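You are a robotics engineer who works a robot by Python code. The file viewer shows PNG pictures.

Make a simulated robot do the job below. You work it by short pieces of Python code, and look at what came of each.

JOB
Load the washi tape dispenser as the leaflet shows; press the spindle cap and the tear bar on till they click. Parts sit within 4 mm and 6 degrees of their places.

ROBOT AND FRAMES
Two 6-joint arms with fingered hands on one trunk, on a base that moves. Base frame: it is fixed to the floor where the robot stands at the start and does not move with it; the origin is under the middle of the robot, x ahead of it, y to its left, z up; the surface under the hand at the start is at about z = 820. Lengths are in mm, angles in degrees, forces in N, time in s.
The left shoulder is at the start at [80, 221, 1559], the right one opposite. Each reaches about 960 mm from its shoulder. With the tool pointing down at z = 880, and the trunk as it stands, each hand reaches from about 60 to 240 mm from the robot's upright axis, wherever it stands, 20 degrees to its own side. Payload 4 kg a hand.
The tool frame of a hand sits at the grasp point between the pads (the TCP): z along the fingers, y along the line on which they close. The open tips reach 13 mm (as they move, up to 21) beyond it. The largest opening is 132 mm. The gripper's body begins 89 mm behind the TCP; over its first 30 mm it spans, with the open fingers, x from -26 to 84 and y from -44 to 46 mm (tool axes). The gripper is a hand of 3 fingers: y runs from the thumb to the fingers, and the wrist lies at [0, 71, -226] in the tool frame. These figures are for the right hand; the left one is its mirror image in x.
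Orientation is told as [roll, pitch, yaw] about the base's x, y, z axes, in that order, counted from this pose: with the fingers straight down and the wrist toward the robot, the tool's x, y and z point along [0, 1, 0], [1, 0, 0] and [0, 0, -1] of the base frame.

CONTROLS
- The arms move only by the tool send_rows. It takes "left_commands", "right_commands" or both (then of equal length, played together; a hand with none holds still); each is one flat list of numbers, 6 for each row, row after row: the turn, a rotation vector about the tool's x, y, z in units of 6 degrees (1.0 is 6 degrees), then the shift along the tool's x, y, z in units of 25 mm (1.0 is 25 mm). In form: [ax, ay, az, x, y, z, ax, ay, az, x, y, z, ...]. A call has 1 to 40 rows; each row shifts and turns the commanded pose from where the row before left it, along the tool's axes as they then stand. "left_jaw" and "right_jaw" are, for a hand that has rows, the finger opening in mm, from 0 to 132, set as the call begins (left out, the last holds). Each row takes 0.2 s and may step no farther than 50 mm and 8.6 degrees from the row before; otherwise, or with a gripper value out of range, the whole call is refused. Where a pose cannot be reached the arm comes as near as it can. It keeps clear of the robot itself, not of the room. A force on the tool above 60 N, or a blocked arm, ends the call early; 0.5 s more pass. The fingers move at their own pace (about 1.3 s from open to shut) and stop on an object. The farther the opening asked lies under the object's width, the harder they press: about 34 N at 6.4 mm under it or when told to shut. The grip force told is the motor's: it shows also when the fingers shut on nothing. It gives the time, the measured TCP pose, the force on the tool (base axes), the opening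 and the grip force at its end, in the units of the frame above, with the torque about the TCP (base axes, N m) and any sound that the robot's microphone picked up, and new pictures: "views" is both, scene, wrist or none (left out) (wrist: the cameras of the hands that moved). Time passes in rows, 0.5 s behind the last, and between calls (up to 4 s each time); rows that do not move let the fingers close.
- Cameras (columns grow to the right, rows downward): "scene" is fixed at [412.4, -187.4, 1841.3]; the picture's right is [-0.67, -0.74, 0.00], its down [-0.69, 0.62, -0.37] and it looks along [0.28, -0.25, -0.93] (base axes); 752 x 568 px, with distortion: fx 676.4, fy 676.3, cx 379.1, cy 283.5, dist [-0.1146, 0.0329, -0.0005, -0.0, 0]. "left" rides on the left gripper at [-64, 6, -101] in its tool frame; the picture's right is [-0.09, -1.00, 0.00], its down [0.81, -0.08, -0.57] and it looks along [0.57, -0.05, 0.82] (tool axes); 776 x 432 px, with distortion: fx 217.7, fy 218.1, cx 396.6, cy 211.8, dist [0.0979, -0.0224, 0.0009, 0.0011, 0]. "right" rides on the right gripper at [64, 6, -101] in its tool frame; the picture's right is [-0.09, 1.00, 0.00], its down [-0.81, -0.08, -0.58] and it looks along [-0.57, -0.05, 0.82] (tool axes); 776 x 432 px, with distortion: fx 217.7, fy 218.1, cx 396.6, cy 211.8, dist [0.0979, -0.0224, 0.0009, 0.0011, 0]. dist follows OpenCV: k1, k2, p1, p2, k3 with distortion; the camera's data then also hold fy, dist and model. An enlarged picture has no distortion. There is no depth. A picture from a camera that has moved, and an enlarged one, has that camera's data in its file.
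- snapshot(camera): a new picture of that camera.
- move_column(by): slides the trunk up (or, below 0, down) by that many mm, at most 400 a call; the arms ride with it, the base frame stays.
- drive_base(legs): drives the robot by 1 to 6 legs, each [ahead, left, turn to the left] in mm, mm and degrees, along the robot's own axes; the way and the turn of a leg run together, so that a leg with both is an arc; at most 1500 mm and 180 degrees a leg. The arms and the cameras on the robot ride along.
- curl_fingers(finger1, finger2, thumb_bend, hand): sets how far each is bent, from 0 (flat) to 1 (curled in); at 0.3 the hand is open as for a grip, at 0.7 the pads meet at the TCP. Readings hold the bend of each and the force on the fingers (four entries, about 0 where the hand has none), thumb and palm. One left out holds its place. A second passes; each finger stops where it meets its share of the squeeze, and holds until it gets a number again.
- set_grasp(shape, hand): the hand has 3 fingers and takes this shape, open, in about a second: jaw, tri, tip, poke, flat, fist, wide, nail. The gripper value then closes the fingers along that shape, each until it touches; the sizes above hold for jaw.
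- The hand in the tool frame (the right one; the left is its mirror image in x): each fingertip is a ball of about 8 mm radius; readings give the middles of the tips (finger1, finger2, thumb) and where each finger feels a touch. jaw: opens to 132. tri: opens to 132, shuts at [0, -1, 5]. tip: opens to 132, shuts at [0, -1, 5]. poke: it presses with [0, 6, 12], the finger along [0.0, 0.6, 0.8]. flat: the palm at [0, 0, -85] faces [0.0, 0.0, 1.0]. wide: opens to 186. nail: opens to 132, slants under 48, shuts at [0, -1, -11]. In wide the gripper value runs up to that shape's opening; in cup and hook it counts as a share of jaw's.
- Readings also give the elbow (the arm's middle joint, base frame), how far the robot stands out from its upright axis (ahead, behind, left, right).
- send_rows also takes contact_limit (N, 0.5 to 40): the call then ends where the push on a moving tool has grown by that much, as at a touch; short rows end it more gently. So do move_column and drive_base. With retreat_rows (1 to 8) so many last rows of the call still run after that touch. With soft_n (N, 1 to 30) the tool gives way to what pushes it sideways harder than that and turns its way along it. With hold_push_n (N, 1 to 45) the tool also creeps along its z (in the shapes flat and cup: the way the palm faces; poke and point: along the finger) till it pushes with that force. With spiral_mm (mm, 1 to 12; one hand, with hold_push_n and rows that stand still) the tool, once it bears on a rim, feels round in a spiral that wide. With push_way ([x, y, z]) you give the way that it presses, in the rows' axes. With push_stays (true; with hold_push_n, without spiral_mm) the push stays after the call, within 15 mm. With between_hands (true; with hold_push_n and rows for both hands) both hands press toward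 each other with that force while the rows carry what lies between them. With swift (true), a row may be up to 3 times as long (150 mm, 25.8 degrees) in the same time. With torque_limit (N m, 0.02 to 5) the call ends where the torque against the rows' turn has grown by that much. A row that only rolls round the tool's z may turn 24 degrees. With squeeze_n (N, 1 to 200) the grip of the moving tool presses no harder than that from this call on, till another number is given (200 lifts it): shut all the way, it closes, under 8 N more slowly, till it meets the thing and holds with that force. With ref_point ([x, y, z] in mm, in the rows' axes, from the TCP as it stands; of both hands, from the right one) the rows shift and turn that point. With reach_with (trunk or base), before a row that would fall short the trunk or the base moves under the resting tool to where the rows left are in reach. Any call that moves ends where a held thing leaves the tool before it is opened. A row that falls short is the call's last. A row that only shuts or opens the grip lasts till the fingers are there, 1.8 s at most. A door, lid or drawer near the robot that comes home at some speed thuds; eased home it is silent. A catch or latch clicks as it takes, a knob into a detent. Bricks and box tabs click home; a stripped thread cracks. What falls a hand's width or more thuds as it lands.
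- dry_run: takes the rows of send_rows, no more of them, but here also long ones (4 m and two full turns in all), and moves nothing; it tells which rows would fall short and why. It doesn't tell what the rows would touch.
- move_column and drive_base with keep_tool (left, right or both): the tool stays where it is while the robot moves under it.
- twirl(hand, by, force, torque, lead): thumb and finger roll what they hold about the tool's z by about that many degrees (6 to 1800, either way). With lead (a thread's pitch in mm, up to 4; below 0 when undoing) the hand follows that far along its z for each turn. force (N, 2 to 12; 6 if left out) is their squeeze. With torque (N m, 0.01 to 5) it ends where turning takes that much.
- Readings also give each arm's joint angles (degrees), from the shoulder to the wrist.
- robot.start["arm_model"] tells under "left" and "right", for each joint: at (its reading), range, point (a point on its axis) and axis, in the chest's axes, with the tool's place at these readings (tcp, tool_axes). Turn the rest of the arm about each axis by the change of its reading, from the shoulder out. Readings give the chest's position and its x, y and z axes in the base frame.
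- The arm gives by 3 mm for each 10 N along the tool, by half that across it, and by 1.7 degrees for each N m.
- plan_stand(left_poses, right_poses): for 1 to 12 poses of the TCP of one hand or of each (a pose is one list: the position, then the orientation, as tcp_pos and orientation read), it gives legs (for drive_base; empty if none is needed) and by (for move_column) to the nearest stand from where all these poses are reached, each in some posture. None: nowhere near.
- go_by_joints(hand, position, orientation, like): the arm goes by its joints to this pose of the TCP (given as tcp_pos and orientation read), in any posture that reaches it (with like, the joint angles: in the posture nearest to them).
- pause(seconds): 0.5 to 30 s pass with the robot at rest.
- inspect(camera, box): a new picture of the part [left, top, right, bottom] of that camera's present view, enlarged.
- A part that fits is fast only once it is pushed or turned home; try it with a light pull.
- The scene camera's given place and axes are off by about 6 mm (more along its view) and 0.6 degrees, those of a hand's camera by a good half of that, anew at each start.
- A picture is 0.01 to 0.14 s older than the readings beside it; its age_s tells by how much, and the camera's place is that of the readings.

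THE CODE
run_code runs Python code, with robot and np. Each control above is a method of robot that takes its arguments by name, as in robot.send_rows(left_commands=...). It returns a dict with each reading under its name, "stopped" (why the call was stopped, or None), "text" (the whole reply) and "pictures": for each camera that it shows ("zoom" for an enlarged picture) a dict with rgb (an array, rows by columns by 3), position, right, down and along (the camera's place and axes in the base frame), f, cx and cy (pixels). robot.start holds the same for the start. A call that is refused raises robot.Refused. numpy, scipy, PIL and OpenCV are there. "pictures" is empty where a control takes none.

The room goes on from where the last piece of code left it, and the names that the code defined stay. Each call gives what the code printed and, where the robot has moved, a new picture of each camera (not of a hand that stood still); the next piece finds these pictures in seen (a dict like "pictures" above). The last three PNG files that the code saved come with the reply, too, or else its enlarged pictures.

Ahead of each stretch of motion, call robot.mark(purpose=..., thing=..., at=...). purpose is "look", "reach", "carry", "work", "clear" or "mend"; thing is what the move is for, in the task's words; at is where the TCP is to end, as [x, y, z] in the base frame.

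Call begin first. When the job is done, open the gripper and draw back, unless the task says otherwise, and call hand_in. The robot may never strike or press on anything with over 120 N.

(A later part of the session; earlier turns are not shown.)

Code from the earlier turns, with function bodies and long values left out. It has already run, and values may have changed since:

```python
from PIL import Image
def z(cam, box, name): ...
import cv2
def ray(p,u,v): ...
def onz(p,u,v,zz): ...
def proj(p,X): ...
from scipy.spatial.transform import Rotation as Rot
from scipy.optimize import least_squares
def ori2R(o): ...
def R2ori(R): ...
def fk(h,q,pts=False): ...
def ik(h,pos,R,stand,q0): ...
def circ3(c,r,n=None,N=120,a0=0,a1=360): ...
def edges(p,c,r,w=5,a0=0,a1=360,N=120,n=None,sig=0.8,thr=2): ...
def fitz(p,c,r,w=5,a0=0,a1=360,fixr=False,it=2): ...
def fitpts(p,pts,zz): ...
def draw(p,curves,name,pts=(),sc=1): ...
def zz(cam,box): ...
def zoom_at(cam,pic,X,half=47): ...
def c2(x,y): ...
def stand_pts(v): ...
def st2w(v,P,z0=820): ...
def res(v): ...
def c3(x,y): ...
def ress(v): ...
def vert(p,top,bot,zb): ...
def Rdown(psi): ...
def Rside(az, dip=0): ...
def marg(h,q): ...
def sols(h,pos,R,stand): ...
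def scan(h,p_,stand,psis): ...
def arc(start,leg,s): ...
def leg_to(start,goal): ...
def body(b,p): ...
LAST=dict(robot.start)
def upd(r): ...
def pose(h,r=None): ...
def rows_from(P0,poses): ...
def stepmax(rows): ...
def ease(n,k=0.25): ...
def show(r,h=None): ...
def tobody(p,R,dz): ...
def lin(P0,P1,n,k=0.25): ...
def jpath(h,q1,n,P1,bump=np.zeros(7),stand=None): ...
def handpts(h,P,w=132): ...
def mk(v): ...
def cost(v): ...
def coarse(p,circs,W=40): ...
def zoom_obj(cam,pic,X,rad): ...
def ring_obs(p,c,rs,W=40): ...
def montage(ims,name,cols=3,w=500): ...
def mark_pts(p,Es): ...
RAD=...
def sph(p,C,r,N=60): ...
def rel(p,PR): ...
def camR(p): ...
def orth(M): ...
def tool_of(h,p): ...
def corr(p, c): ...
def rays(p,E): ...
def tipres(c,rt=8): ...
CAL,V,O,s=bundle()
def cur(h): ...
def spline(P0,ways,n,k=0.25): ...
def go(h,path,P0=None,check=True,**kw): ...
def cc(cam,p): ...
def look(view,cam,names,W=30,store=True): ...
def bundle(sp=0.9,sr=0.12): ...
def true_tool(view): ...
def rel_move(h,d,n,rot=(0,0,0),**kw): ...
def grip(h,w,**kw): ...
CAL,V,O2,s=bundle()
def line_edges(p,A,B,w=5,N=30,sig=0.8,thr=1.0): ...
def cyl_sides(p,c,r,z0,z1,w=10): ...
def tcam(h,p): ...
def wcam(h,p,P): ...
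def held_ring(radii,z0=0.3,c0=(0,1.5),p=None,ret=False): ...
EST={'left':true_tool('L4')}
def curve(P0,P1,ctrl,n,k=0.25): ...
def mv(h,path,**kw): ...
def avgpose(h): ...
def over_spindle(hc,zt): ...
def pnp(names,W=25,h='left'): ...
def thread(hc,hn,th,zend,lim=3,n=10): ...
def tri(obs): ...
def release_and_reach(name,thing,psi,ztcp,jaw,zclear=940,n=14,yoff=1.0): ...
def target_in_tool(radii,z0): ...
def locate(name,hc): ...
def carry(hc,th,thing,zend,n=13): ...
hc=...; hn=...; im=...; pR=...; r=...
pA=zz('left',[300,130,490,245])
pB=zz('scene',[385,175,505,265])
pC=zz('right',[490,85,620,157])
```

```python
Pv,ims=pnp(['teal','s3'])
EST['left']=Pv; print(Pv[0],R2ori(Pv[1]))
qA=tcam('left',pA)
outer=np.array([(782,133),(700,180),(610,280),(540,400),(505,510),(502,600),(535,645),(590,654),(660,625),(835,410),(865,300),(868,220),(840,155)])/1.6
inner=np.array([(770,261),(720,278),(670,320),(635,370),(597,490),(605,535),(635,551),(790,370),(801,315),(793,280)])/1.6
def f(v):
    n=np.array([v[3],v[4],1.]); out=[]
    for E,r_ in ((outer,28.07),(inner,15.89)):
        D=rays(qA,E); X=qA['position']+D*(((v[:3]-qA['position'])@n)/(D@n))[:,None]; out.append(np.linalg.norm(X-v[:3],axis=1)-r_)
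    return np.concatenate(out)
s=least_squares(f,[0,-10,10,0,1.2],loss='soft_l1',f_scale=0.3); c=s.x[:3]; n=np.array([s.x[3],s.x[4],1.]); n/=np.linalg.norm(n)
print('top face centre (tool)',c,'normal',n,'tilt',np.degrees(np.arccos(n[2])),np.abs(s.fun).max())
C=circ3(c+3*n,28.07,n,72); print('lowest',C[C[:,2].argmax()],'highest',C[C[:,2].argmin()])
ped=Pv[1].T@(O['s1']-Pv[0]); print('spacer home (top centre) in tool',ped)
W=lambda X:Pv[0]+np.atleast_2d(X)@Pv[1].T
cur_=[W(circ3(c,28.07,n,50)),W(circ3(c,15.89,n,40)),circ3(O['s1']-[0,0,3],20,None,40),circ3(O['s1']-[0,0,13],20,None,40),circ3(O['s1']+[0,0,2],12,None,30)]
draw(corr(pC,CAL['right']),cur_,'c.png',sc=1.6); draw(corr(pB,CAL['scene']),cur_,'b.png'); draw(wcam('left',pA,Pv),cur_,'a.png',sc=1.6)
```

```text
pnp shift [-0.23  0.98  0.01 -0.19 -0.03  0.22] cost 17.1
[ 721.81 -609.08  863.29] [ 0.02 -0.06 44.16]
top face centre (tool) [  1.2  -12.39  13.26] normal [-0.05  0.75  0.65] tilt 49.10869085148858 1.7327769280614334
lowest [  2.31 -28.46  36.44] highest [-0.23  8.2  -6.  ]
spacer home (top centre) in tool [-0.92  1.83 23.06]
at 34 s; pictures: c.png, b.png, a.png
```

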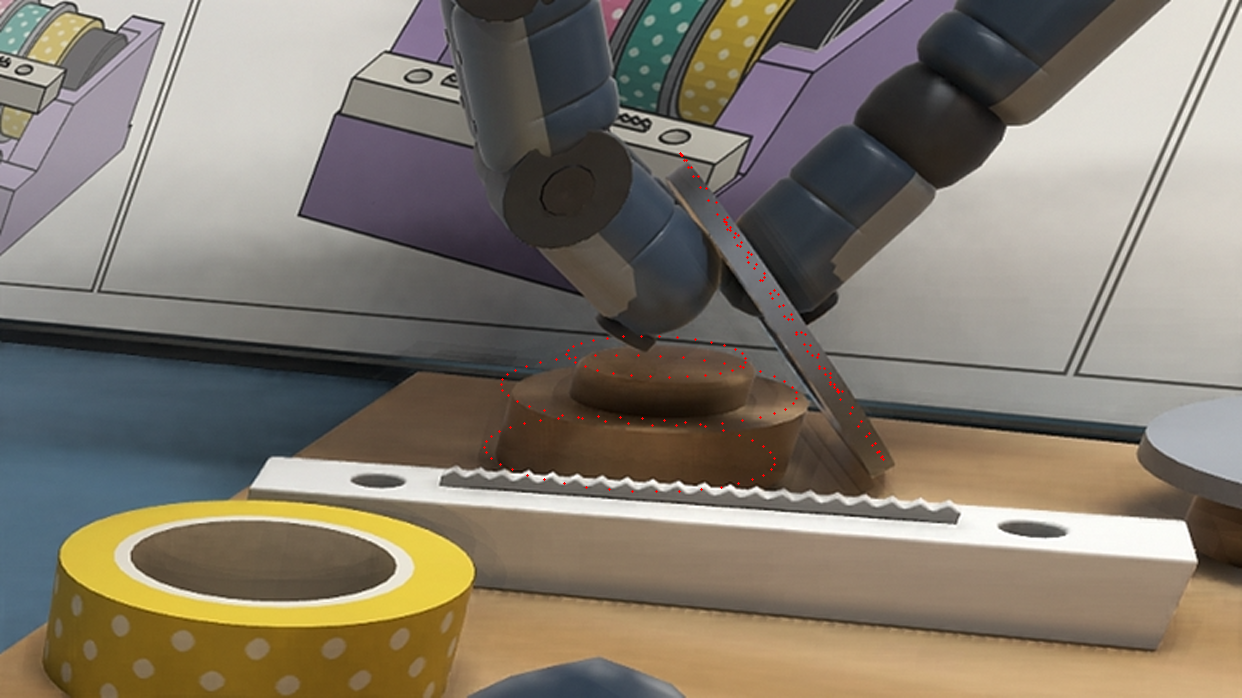

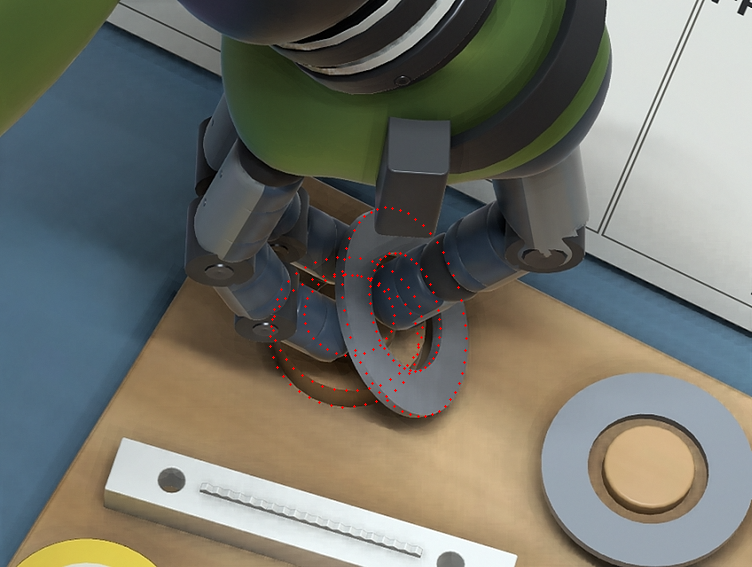

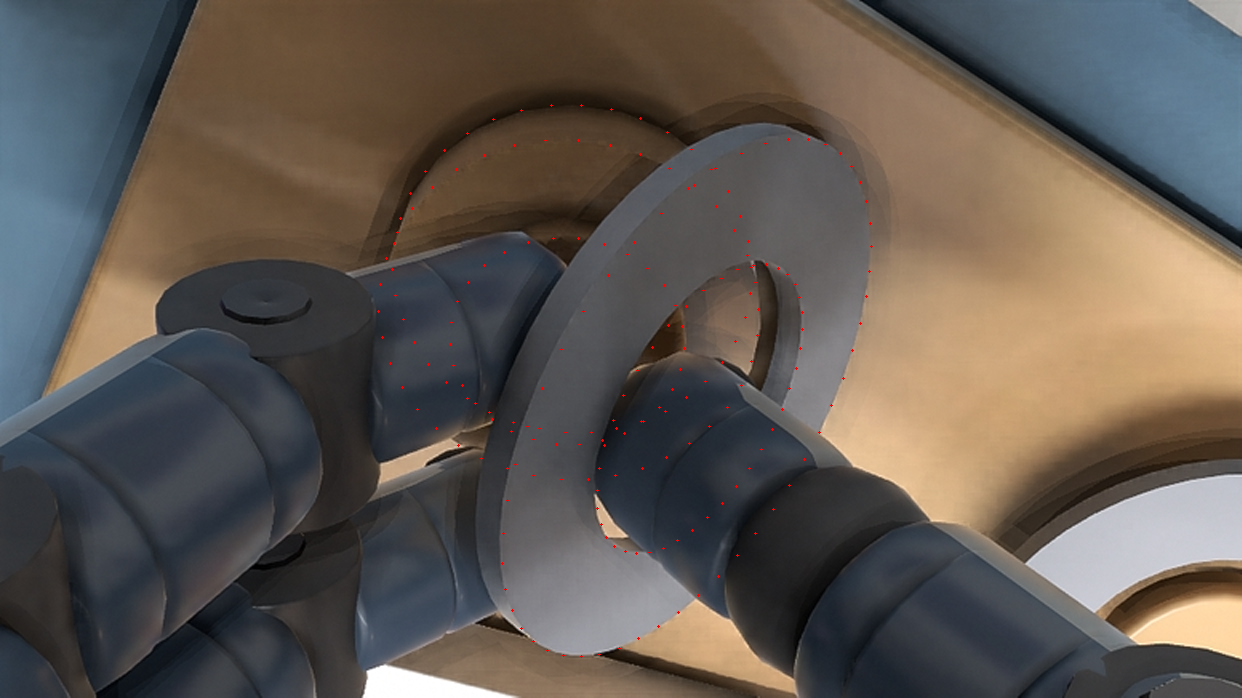

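```python
P0=EST['left']; u=np.array([0,0.654,-0.756]); piv=np.array([0,-18.6,25.6])
def rigid(slide,ang):
    Rx=Rot.from_euler('x',ang,degrees=True).as_matrix(); t=Rx@(u*slide-piv)+piv
    return P0[0]+P0[1]@t,P0[1]@Rx
for ang in (0,10,20):
    P=rigid(6,ang); print(ang,[np.round(P0[1].T@(P[0]+P[1]@np.array(t)-P0[0]),1) for t in ((0,8,5),(0,-9,4),(0,-28.5,36.4),(0,8.2,-6),(0,33,5))])
path=[rigid(2,0),rigid(4.5,2),rigid(6,6),rigid(6,11),rigid(6,16),rigid(6,19),rigid(6,20)]
robot.mark(purpose='mend',thing='first spacer',at=[float(x) for x in path[-1][0]])
r=mv('left',path,contact_limit=5)
pA=zz('left',[300,130,490,245]); pC=zz('right',[490,85,620,157])
Image.fromarray(cv2.resize(pA['rgb'],None,fx=1.6,fy=1.6)).save('a.png'); Image.fromarray(cv2.resize(pC['rgb'],None,fx=1.6,fy=1.6)).save('c.png')
```

```text
0 [array([ 0. , 11.9,  0.5]), array([ 0. , -5.1, -0.5]), array([ -0. , -24.6,  31.9]), array([  0. ,  12.1, -10.5]), array([-0. , 36.9,  0.5])]
10 [array([ 0. , 15.8,  6.1]), array([-0. , -0.7,  2.2]), array([ -0. , -25.6,  30.7]), array([ 0. , 17.9, -4.7]), array([ 0. , 40.4, 10.5])]
20 [array([ 0. , 18.7, 12.4]), array([0. , 3. , 5.7]), array([  0. , -26.4,  29.4]), array([ 0. , 22.6,  2.2]), array([ 0. , 42.2, 21. ])]
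stopped: None t 36.2
left [729.7, -601.7, 858.6] [0.0, 20.0, 43.8] F [0.6, 0.2, -0.7] T [-0.04, 0.0, 0.0] w 0.1 g 10.1 
   tips [[-12.0, 4.1, 4.9], [12.0, 6.0, 3.5], [0.6, -2.2, 2.4]] ff [0.0, 0.1, 0.0, 0.0, 0.0, 0.0] q [-9.4, 17.3, 0.0, 77.7, 52.7, -63.2, 113.7]
  | left joints allow a turn about the tool's z of: [110.0, -40.0]
  | robot x, y, heading: [525.1, -9.7, -72.0]
  | chest position: [522.9, -9.4, 1402.2]
at 36 s; pictures: scene, left, a.png, c.png
```

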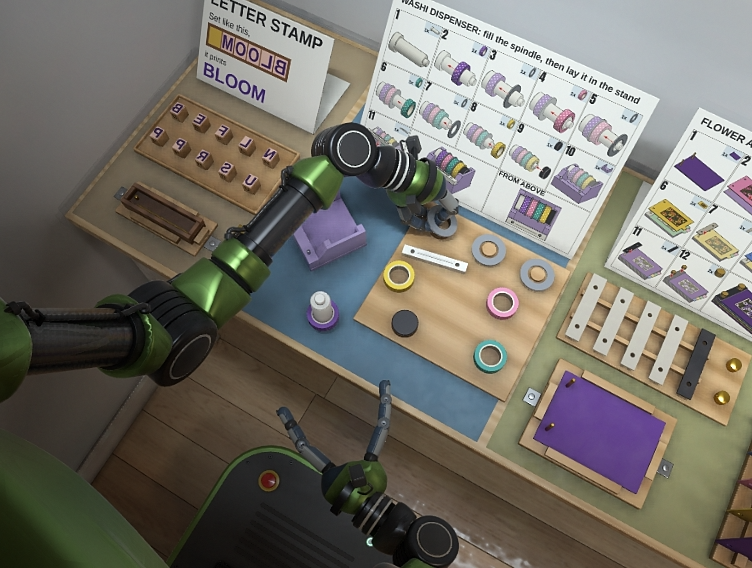

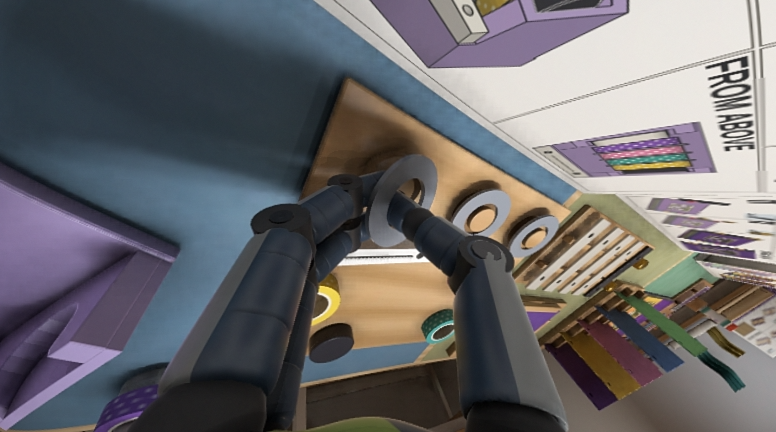

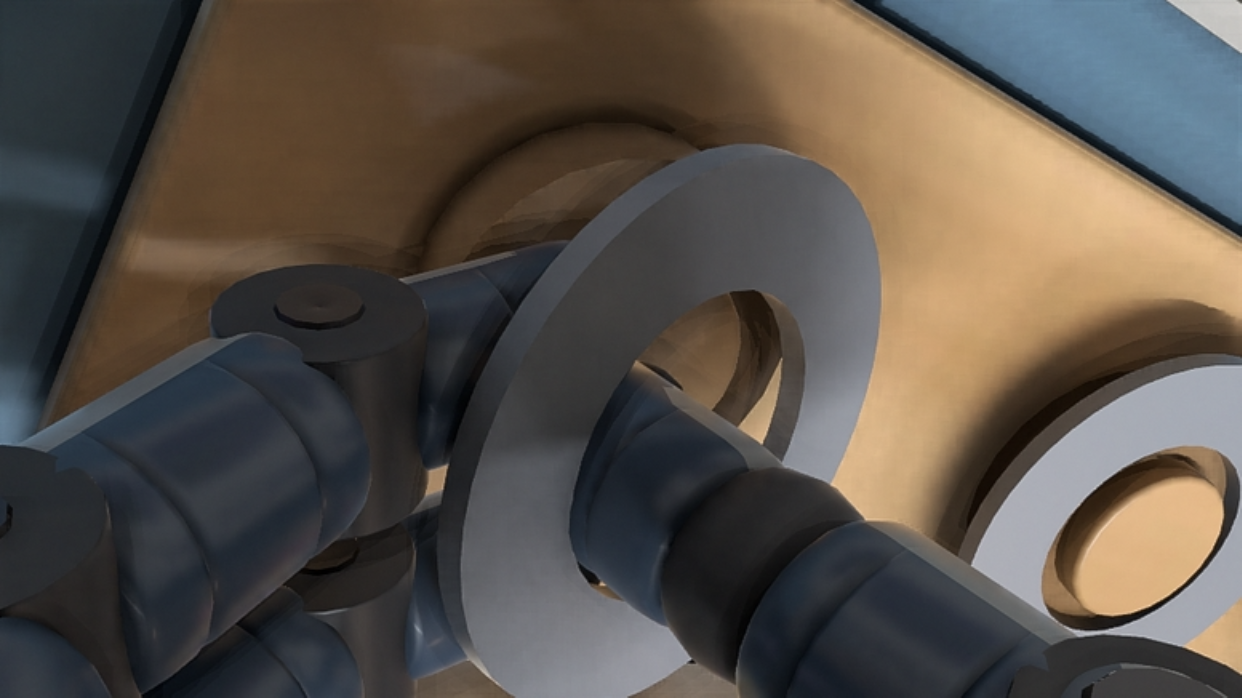

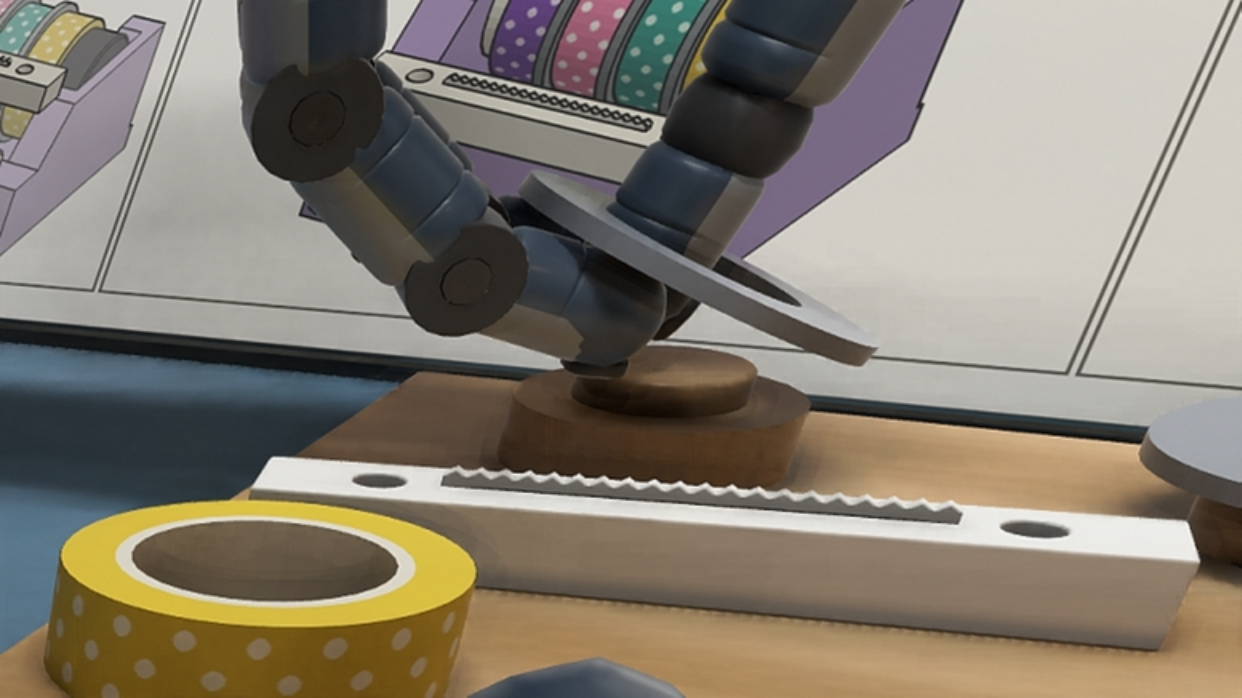

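```python
Pv,ims=pnp(['teal','s2'])
EST['left']=Pv; print(Pv[0],R2ori(Pv[1]))
qA=tcam('left',pA)
def fit_ring(qA,outer,inner,v0):
    def f(v):
        n=np.array([v[3],v[4],1.]); out=[]
        for E,r_ in ((outer,28.07),(inner,15.89)):
            D=rays(qA,E); X=qA['position']+D*(((v[:3]-qA['position'])@n)/(D@n))[:,None]; out.append(np.linalg.norm(X-v[:3],axis=1)-r_)
        return np.concatenate(out)
    s=least_squares(f,v0,loss='soft_l1',f_scale=0.3); n=np.array([s.x[3],s.x[4],1.]); print('fit',np.abs(s.fun).max()); return s.x[:3],n/np.linalg.norm(n)
outer=np.array([(775,152),(700,175),(610,250),(530,360),(480,470),(462,580),(475,660),(840,480),(872,370),(880,280),(855,200),(815,163)])/1.6
inner=np.array([(748,291),(700,305),(660,338),(620,390),(580,560),(600,595),(790,445),(804,380),(798,330),(778,299)])/1.6
c,n=fit_ring(qA,outer,inner,[0,-10,10,0,1.0])
c,n=fit_ring(qA,edges(qA,c,28.07,4,n=n),edges(qA,c,15.89,4,n=n),np.r_[c,n[:2]/n[2]]); print(c,n)
F0=Rdown(44); home=O['s1']
toF=lambda X:(Pv[0]+np.atleast_2d(X)@Pv[1].T-home)@F0
C=toF(circ3(c+3*n,28.07,n,72)); nF=F0.T@Pv[1]@n
print('relative to home top centre (x,y,z down): centre of bottom face',toF(c+3*n),'tilt',np.degrees(np.arccos(nF[2])),nF,'lowest',C[C[:,2].argmax()],'highest',C[C[:,2].argmin()])
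print('tips',toF(np.array(LAST['left_fingertips'])))
W=lambda X:Pv[0]+np.atleast_2d(X)@Pv[1].T
cur_=[W(circ3(c,28.07,n,50)),W(circ3(c,15.89,n,40)),circ3(O['s1']-[0,0,3],20,None,40),circ3(O['s1']+[0,0,2],12,None,30)]
pB=zz('scene',[385,175,505,265]); draw(corr(pB,CAL['scene']),cur_,'b.png'); draw(wcam('left',pA,Pv),cur_,'a.png',sc=1.6)
```

```text
pnp shift [ 0.59 -0.2   0.23 -0.08 -0.13 -0.05] cost 21.3
[ 731.64 -600.31  858.55] [-0.14 19.91 44.07]
fit 0.9278994752328309
fit 1.6319982372149475
[ -0.55 -10.84   3.14] [0.03 0.72 0.7 ]
relative to home top centre (x,y,z down): centre of bottom face [[ -0.1    1.36 -16.35]] tilt 25.930080974202045 [0.03 0.44 0.9 ] lowest [ -0.91 -23.87  -4.08] highest [  0.72  26.59 -28.62]
tips [[-11.61  13.52 -12.34]
 [ 12.4   15.74 -12.95]
 [  0.99   8.42 -16.81]]
at 36 s; pictures: b.png, a.png
```

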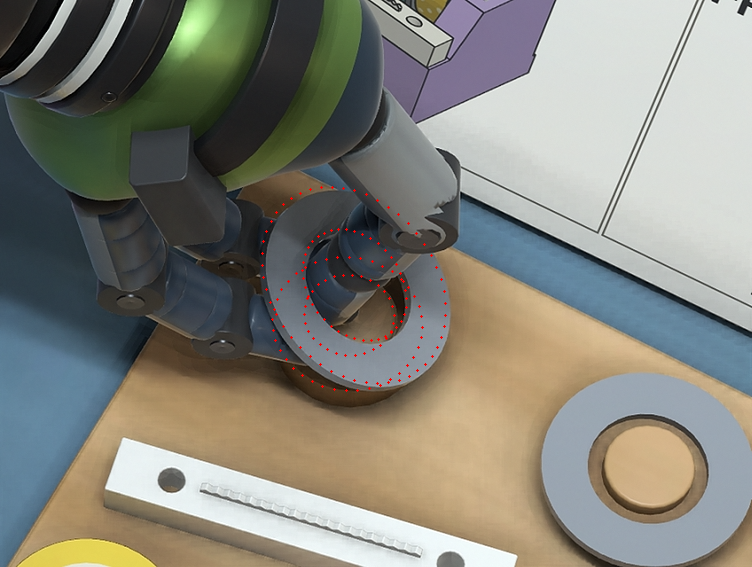

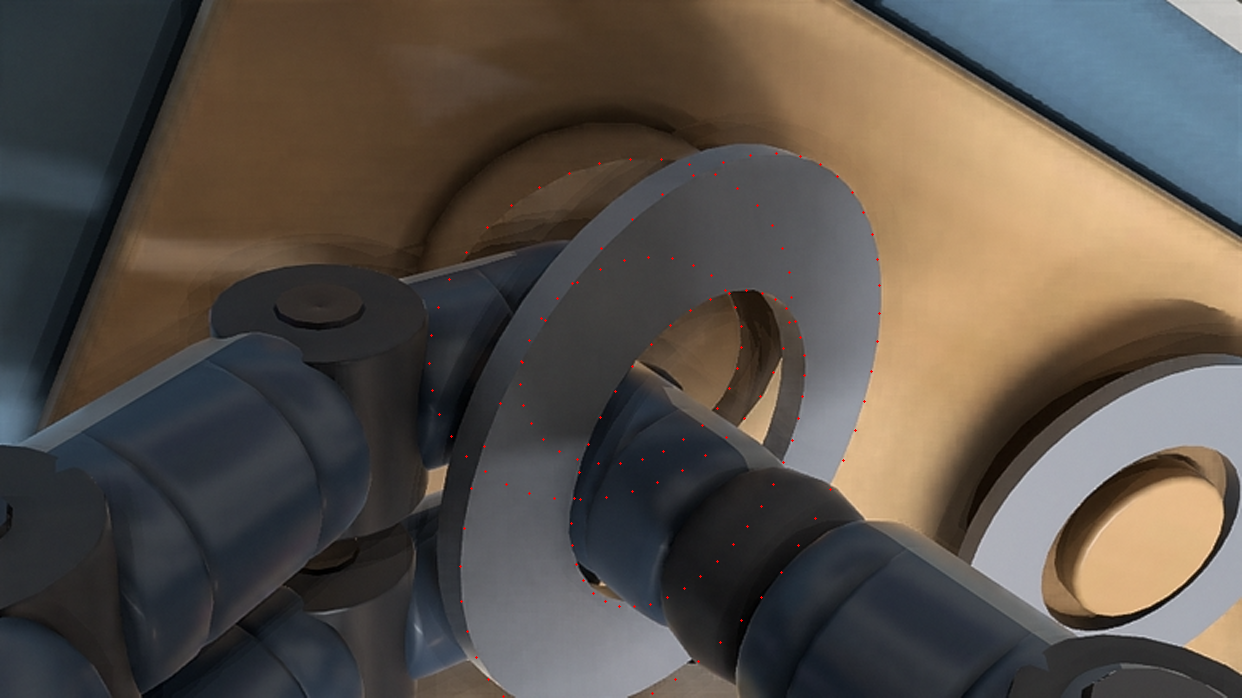

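```python
P0=EST['left']; T=P0[0]+F0@np.array([0,-1.0,3.0])
robot.mark(purpose='mend',thing='first spacer',at=[float(x) for x in T])
r=mv('left',[((P0[0]+T)/2,P0[1]),(T,P0[1])],contact_limit=3)
r=upd(robot.curl_fingers(finger1=0.5,finger2=0.5,hand='left')); show(r,'left')
pA=zz('left',[290,120,490,245]); pC=zz('right',[490,85,620,157])
Image.fromarray(cv2.resize(pA['rgb'],None,fx=1.6,fy=1.6)).save('a.png'); Image.fromarray(cv2.resize(pC['rgb'],None,fx=1.6,fy=1.6)).save('c.png')
```

```text
stopped: None t 37.1
left [729.7, -602.6, 856.1] [-0.1, 20.0, 43.8] F [0.0, 0.5, 0.3] T [0.0, -0.01, 0.03] w 0.1 g 10.4 
   tips [[-12.0, 4.1, 4.9], [12.0, 6.0, 3.5], [0.6, -2.2, 2.4]] ff [0.1, 0.0, 0.1, 0.0, 0.0, 0.0] q [-9.5, 17.3, 0.0, 77.2, 52.9, -62.7, 113.3]
  | left joints allow a turn about the tool's z of: [120.0, -40.0]
  | robot x, y, heading: [525.1, -9.7, -72.0]
  | chest position: [522.8, -9.4, 1402.2]
stopped: None t 38.4
left [729.4, -602.4, 855.6] [0.0, 20.0, 43.8] F [0.6, 0.8, 0.4] T [0.01, 0.0, 0.0] w 4.0 g 0.0 
   tips [[-11.8, 19.1, 5.0], [12.0, 21.9, 6.0], [0.8, 3.5, -0.2]] ff [0.0, 0.1, 0.0, 0.0, 0.0, 0.0] q [-9.5, 17.3, 0.0, 77.1, 52.8, -62.7, 113.3]
  | robot x, y, heading: [525.1, -9.7, -72.0]
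  | chest position: [522.7, -9.3, 1402.2]
at 39 s; pictures: scene, left, a.png, c.png
```

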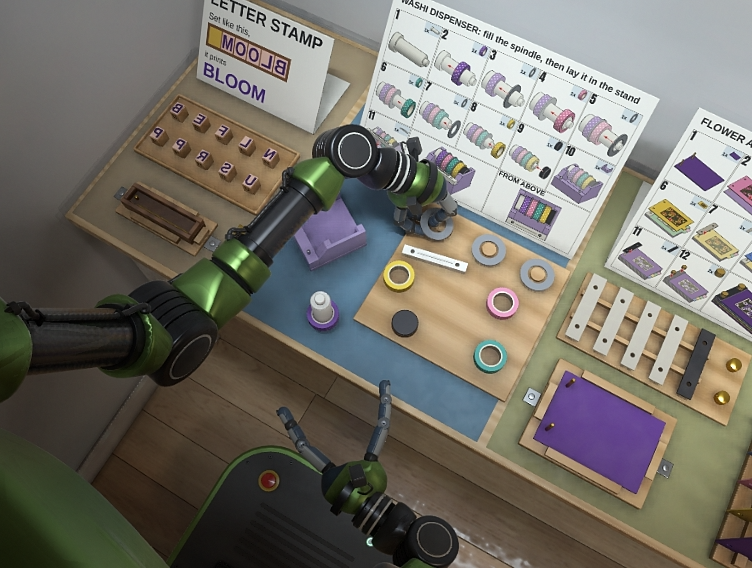

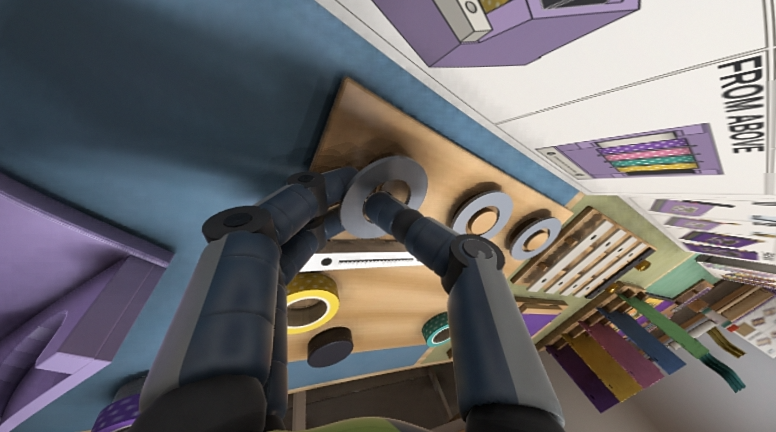

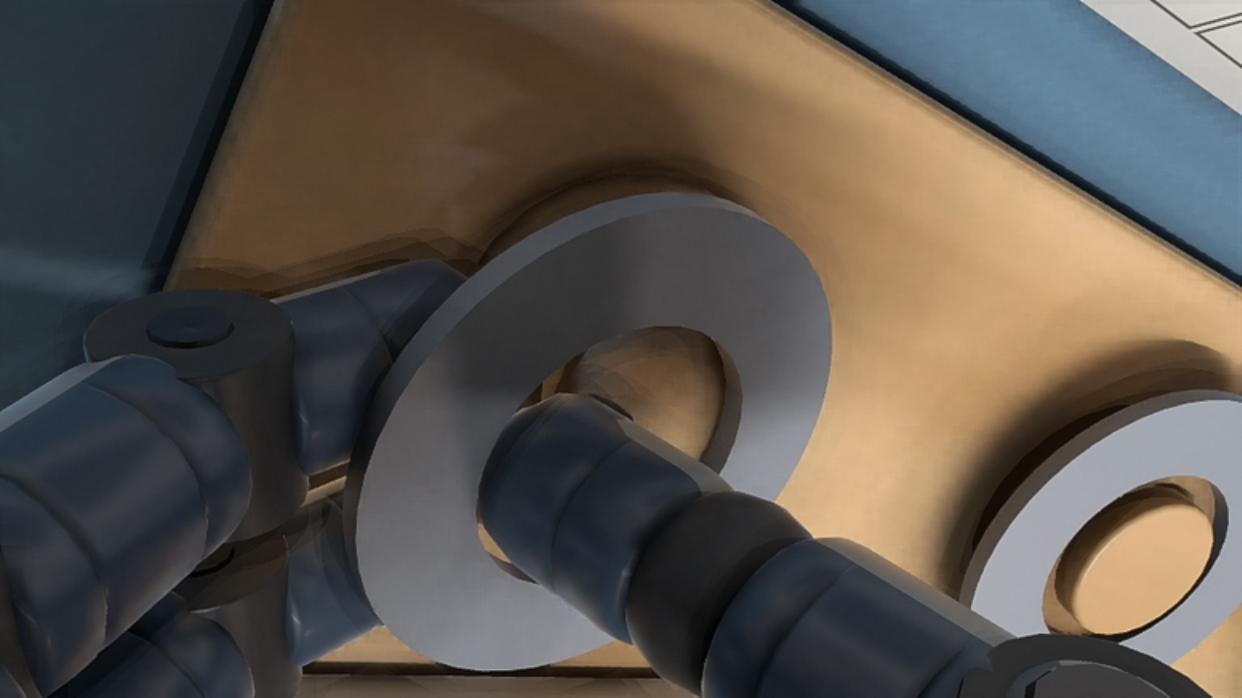

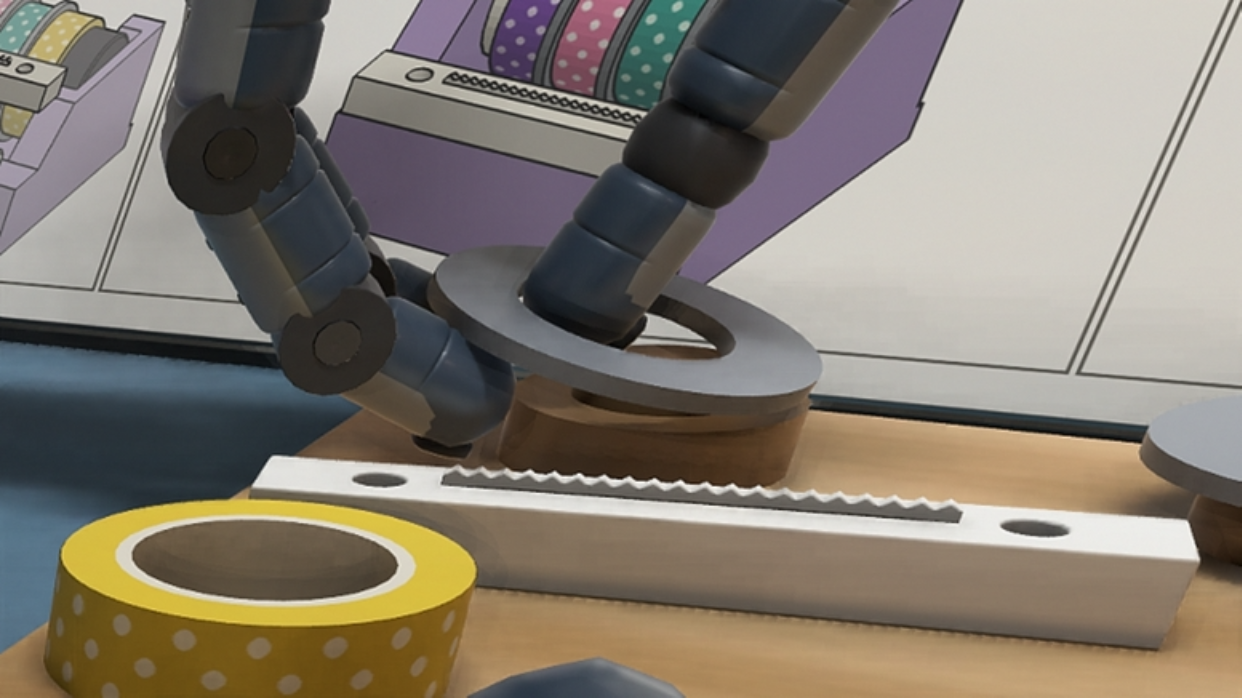

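```python
Pv,ims=pnp(['teal','s2']); EST['left']=Pv
qA=tcam('left',pA)
outer=np.array([(690,203),(600,220),(510,270),(420,370),(368,470),(358,540),(385,630),(470,668),(560,660),(790,490),(826,400),(830,320),(800,250),(750,213)])/1.6
inner=np.array([(670,327),(610,338),(560,365),(520,405),(478,510),(490,555),(525,580),(730,455),(742,400),(730,358),(700,333)])/1.6
c,n=fit_ring(qA,outer,inner,[0,0,10,0,0.7])
c,n=fit_ring(qA,edges(qA,c,28.07,3,n=n),edges(qA,c,15.89,3,n=n),np.r_[c,n[:2]/n[2]]); print(c,n)
def report(c,n):
    Pv=EST['left']; toF=lambda X:(Pv[0]+np.atleast_2d(X)@Pv[1].T-home)@F0
    C=toF(circ3(c+3*n,28.07,n,72)); nF=F0.T@Pv[1]@n
    print('bottom face centre',toF(c+3*n),'tilt',np.degrees(np.arccos(nF[2])),nF,'lowest',C[C[:,2].argmax()],'highest',C[C[:,2].argmin()]); print('tips',toF(np.array(LAST['left_fingertips'])))
report(c,n); print(LAST['left_bend'])
pB=zz('scene',[385,175,505,265]); Image.fromarray(pB['rgb']).save('b.png')
```

```text
pnp shift [-0.57  0.13 -0.03 -0.1  -0.    0.05] cost 20.9
fit 0.6419742018419221
fit 1.5851704928829626
[ 0.73 -0.71  5.72] [-0.09  0.56  0.82]
bottom face centre [[ 1.31  8.12 -7.26]] tilt 15.595744457962592 [-0.1   0.25  0.96] lowest [ 12.01 -16.71   0.28] highest [ -9.4   32.95 -14.8 ]
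tips [[-10.9   26.27  -4.1 ]
 [ 12.9   28.49  -2.12]
 [  1.7   13.35 -14.27]]
[0.63, 0.61, 0.72]
at 40 s; pictures: b.png
```

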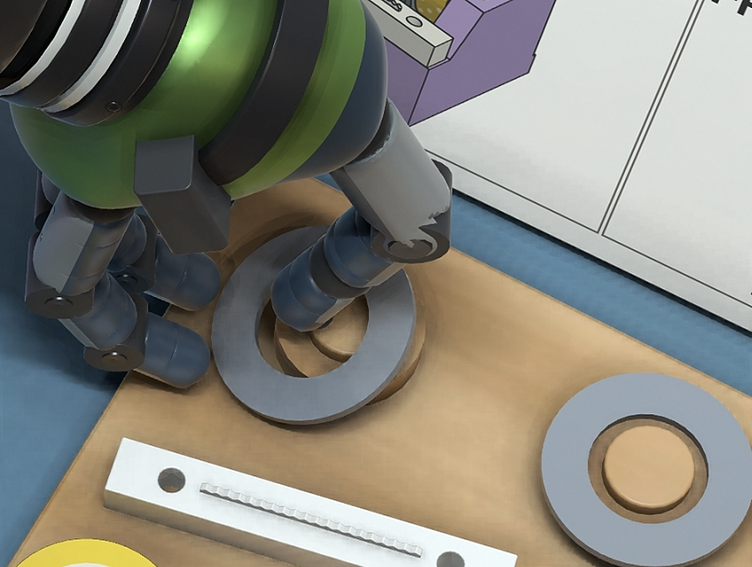

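```python
pA=zz('left',[280,120,480,245]); pC=zz('right',[490,85,620,157]); pB=zz('scene',[385,175,505,265])
Image.fromarray(cv2.resize(pA['rgb'],None,fx=1.6,fy=1.6)).save('a.png'); Image.fromarray(cv2.resize(pC['rgb'],None,fx=1.6,fy=1.6)).save('c.png'); Image.fromarray(pB['rgb']).save('b.png')
print(robot.dry_run(left_commands=[0]*6)['text'])
```

```text
every row is in reach
left fingertips at the last pose, as now bent (base frame): [[763.0, -586.0, 837.0], [747.0, -568.0, 837.0], [732.0, -599.0, 855.0]]
at 40 s; pictures: scene, left, a.png, c.png, b.png
```

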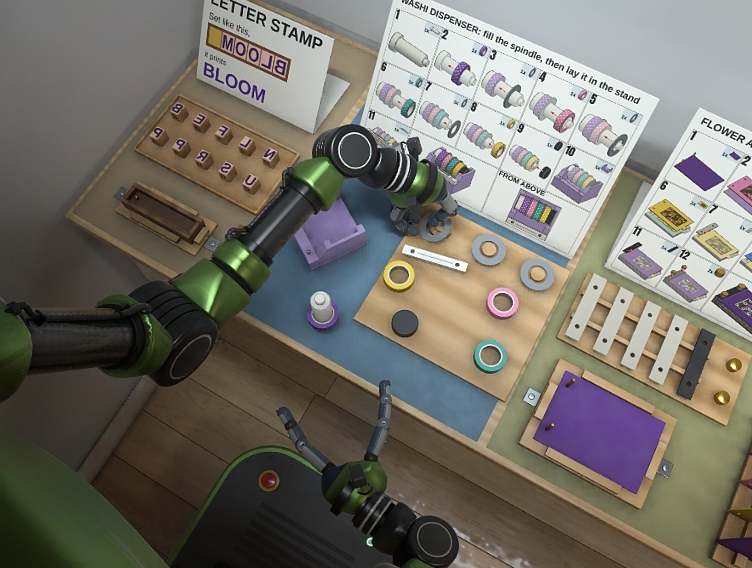

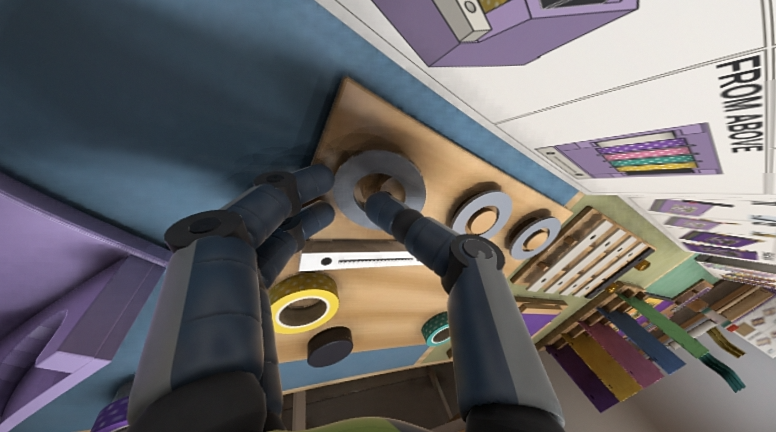

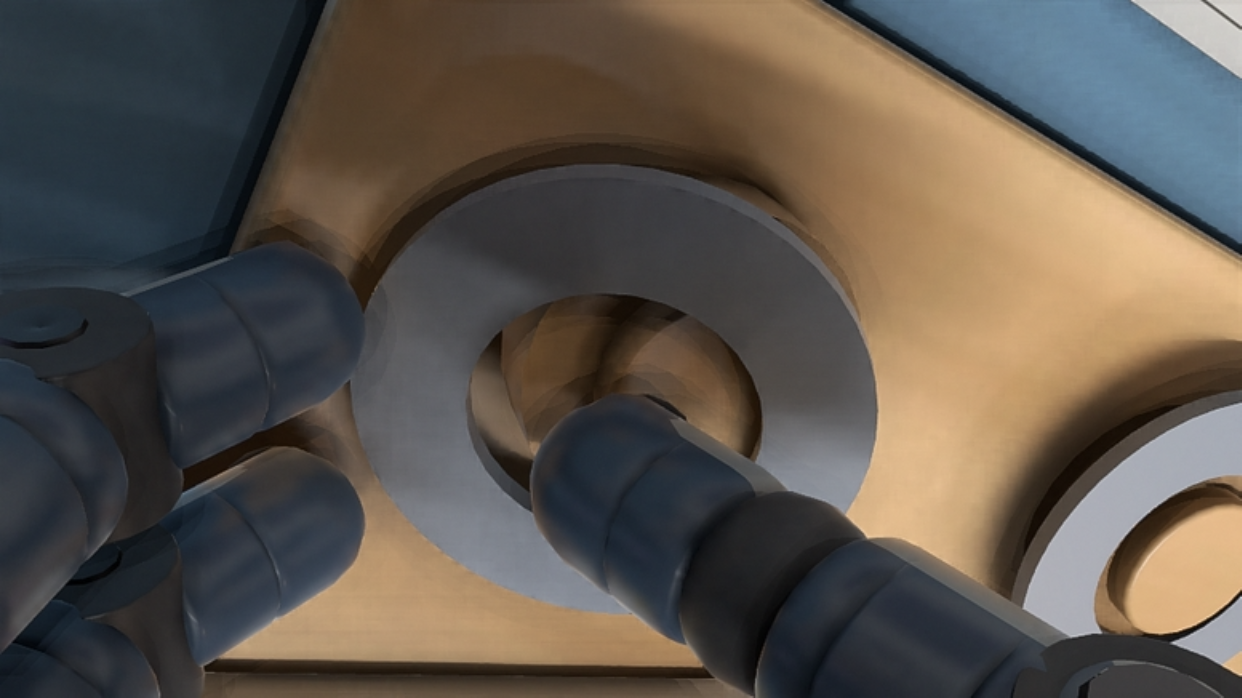

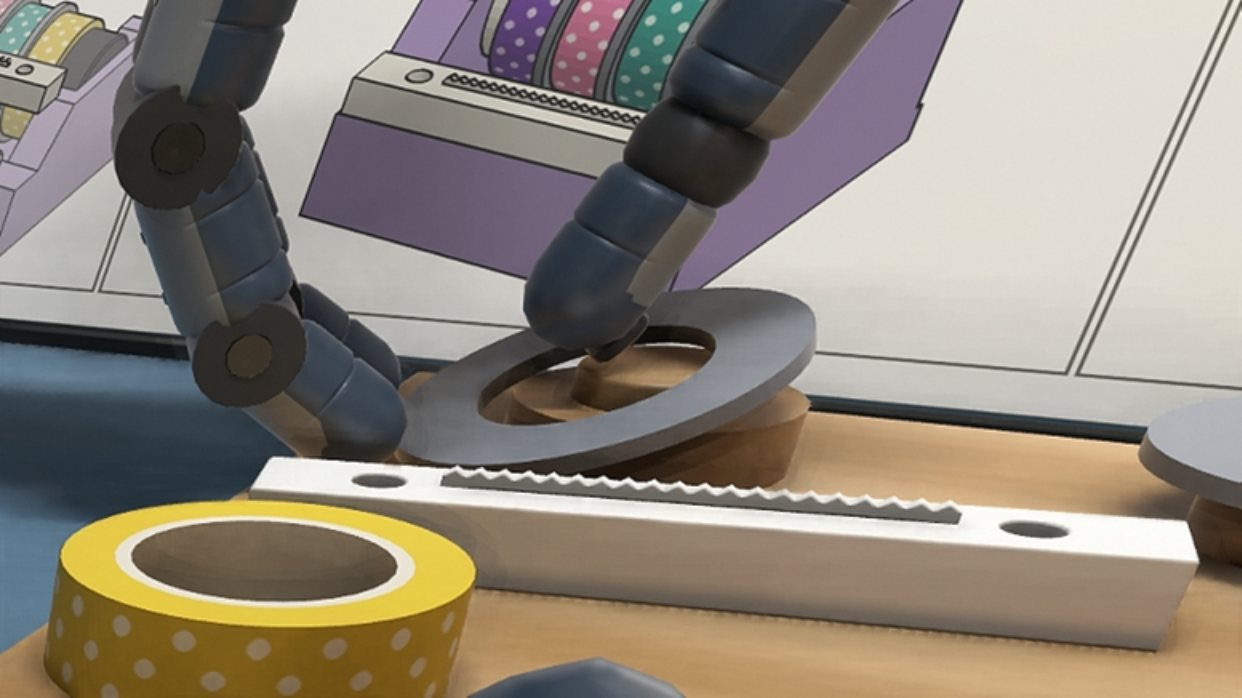

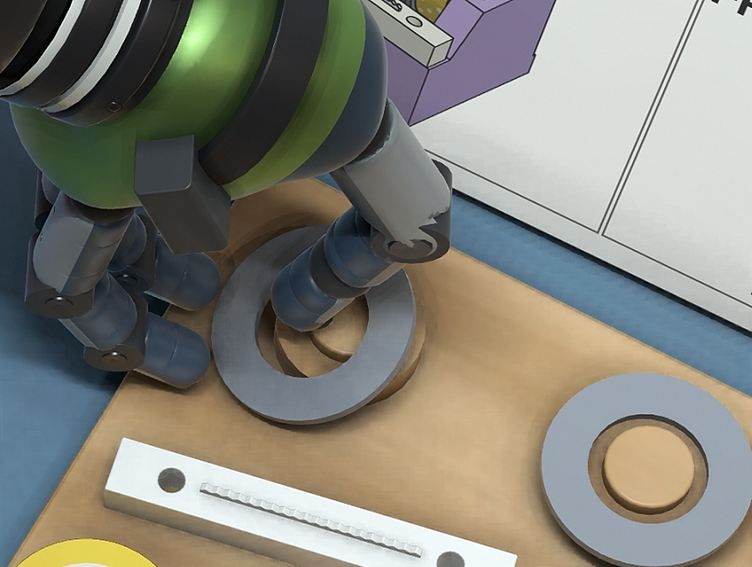

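```python
qA=tcam('left',pA)
outer=np.array([(600,178),(500,192),(420,243),(370,310),(352,400),(375,485),(440,555),(520,598),(600,613),(855,500),(877,410),(850,315),(790,240),(700,193)])/1.6
inner=np.array([(610,293),(545,302),(495,335),(468,400),(480,460),(525,510),(760,450),(755,375),(715,325),(660,300)])/1.6
c,n=fit_ring(qA,outer,inner,[0,0,18,0,0.0])
c,n=fit_ring(qA,edges(qA,c,28.07,3,n=n),edges(qA,c,15.89,3,n=n),np.r_[c,n[:2]/n[2]]); print(c,n)
report(c,n)
print('fingers',(np.array([[763,-586,837],[747,-568,837],[732,-599,855]])-home)@F0)
Pv=EST['left']; W=lambda X:Pv[0]+np.atleast_2d(X)@Pv[1].T
cur_=[W(circ3(c,28.07,n,50)),W(circ3(c,15.89,n,40)),circ3(O['s1']-[0,0,3],20,None,40),circ3(O['s1']+[0,0,2],12,None,30)]
draw(corr(pB,CAL['scene']),cur_,'b.png')
```

```text
fit 3.468856669056196
fit 0.5408468054952031
[-1.16  4.89 16.18] [0.85 0.06 0.53]
bottom face centre [[2.21 8.69 3.14]] tilt 58.73873437675913 [ 0.85 -0.12  0.52] lowest [-12.09  11.54  27.13] highest [ 16.51   5.83 -20.84]
tips [[-10.9   26.27  -4.1 ]
 [ 12.9   28.49  -2.12]
 [  1.7   13.35 -14.27]]
fingers [[-11.09  43.81   3.23]
 [ 12.97  44.8    3.23]
 [  1.09  12.48 -14.77]]
at 40 s; pictures: b.png
```

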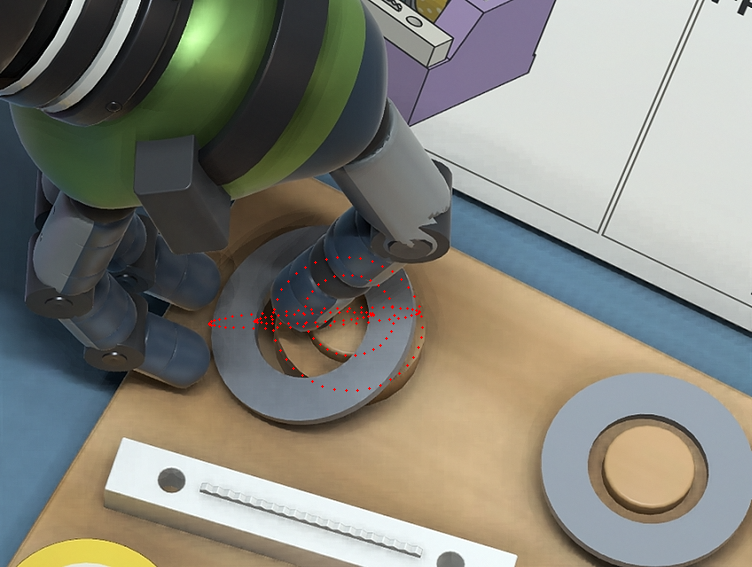

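```python
def fit_multi(views,c,n,ro=28.07,ri=15.89,ws=(8,4,3)):
    c=np.array(c,float); n=np.array(n,float)
    for w in ws:
        D=[(q,r_,edges(q,c,r_,w,n=n)) for q in views for r_ in (ro,ri)]
        def f(v):
            nn=np.array([v[3],v[4],1.]); out=[]
            for q,r_,E in D:
                Dd=rays(q,E); X=q['position']+Dd*(((v[:3]-q['position'])@nn)/(Dd@nn))[:,None]; out.append(np.linalg.norm(X-v[:3],axis=1)-r_)
            return np.concatenate(out)
        s=least_squares(f,np.r_[c,n[:2]/n[2]],loss='cauchy',f_scale=0.2); c=s.x[:3]; n=np.array([s.x[3],s.x[4],1.]); n/=np.linalg.norm(n)
    print('res',np.median(np.abs(s.fun))); return c,n
qW=wcam('left',pA,Pv); qS=corr(pB,CAL['scene'])
oS=np.array([(212,335),(222,385),(260,417),(310,421),(370,392),(405,345),(413,300),(240,262),(290,229)],float); iS=np.array([(255,325),(265,362),(300,377),(345,365),(368,325),(263,295)],float)
def f(v):
    nn=np.array([v[3],v[4],1.]); out=[]
    for q,r_,E in ((qW,28.07,outer),(qW,15.89,inner),(qS,28.07,oS),(qS,15.89,iS)):
        Dd=rays(q,E); X=q['position']+Dd*(((v[:3]-q['position'])@nn)/(Dd@nn))[:,None]; out.append(np.linalg.norm(X-v[:3],axis=1)-r_)
    return np.concatenate(out)
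s=least_squares(f,np.r_[home+F0@[0,10,-2],0.2,0.2],loss='soft_l1',f_scale=0.3)
cw,nw=fit_multi([qW,qS],s.x[:3],[s.x[3],s.x[4],1],ws=(3,3))
def report_w(cw,nw):
    toF=lambda X:(np.atleast_2d(X)-home)@F0; C=toF(circ3(cw-1.5*nw,28.07,nw,72))
    print('top centre',toF(cw),'tilt',np.degrees(np.arccos(nw[2])),'n',nw@F0,'lowest mid-edge',C[C[:,2].argmax()],'highest',C[C[:,2].argmin()])
    return C
C=report_w(cw,nw); print([C[np.argmin(np.abs(C[:,0]-x_)+100*(C[:,1]<10))] for x_ in (-9,9)])
draw(qS,[circ3(cw,28.07,nw,50),circ3(cw,15.89,nw,40)],'b.png')
```

```text
res 0.17363827295383416
top centre [[ 2.4 10.2 -0.6]] tilt 21.322807166266905 n [ 0.07  0.36 -0.93] lowest mid-edge [ 8.22 35.14 11.  ] highest [ -3.63 -15.8   -9.4 ]
[array([-8.55, 34.1 ,  9.37]), array([ 8.22, 35.14, 11.  ])]
at 40 s; pictures: b.png
```

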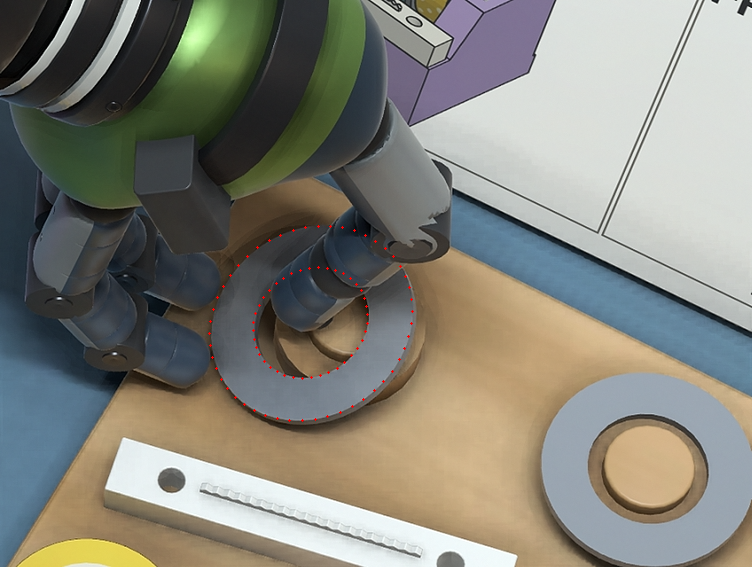

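```python
P0=EST['left']; piv=np.array([0,3.5,-0.2])
def rigid2(ang,dz):
    Rx=Rot.from_euler('x',ang,degrees=True).as_matrix(); t=piv-Rx@piv
    return P0[0]+P0[1]@t+np.array([0,0,-dz])+F0@np.array([0.5,0,0])*dz/1.5,P0[1]@Rx
robot.mark(purpose='mend',thing='first spacer',at=[float(x) for x in rigid2(-7,1.5)[0]])
r=mv('left',[rigid2(-3.5,0.3),rigid2(-7,1.5)],contact_limit=3)
r=upd(robot.curl_fingers(thumb_bend=0.65,hand='left')); show(r,'left')
```

```text
stopped: None t 40.6
left [728.1, -602.2, 853.6] [0.1, 13.2, 43.9] F [-0.2, 0.3, -0.3] T [-0.01, 0.03, 0.0] w 24.4 g 0.0 
   tips [[-11.8, 41.6, 4.7], [11.2, 41.3, 6.9], [-0.2, 5.3, -1.3]] ff [0.1, 0.0, 0.0, 0.0, 0.1, 0.0] q [-11.7, 19.6, 0.0, 76.0, 44.7, -64.9, 119.2]
  | left joints allow a turn about the tool's z of: [120.0, -40.0]
  | robot x, y, heading: [525.1, -9.7, -72.0]
  | chest position: [522.7, -9.4, 1402.2]
stopped: None t 42.0
left [730.0, -601.6, 854.4] [0.2, 13.1, 43.9] F [2.2, 1.2, 1.8] T [0.03, 0.01, 0.0] w 43.6 g 1.0 
   tips [[-12.1, 41.0, 4.5], [11.2, 41.3, 6.9], [-0.5, -16.2, 4.5]] ff [0.0, 0.0, 0.0, 0.0, 2.1, 0.1] q [-11.7, 19.7, 0.0, 76.1, 44.5, -65.1, 119.3]
  | robot x, y, heading: [525.1, -9.7, -72.0]
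  | chest position: [523.6, -9.5, 1403.0]
at 42 s; pictures: scene, left
```

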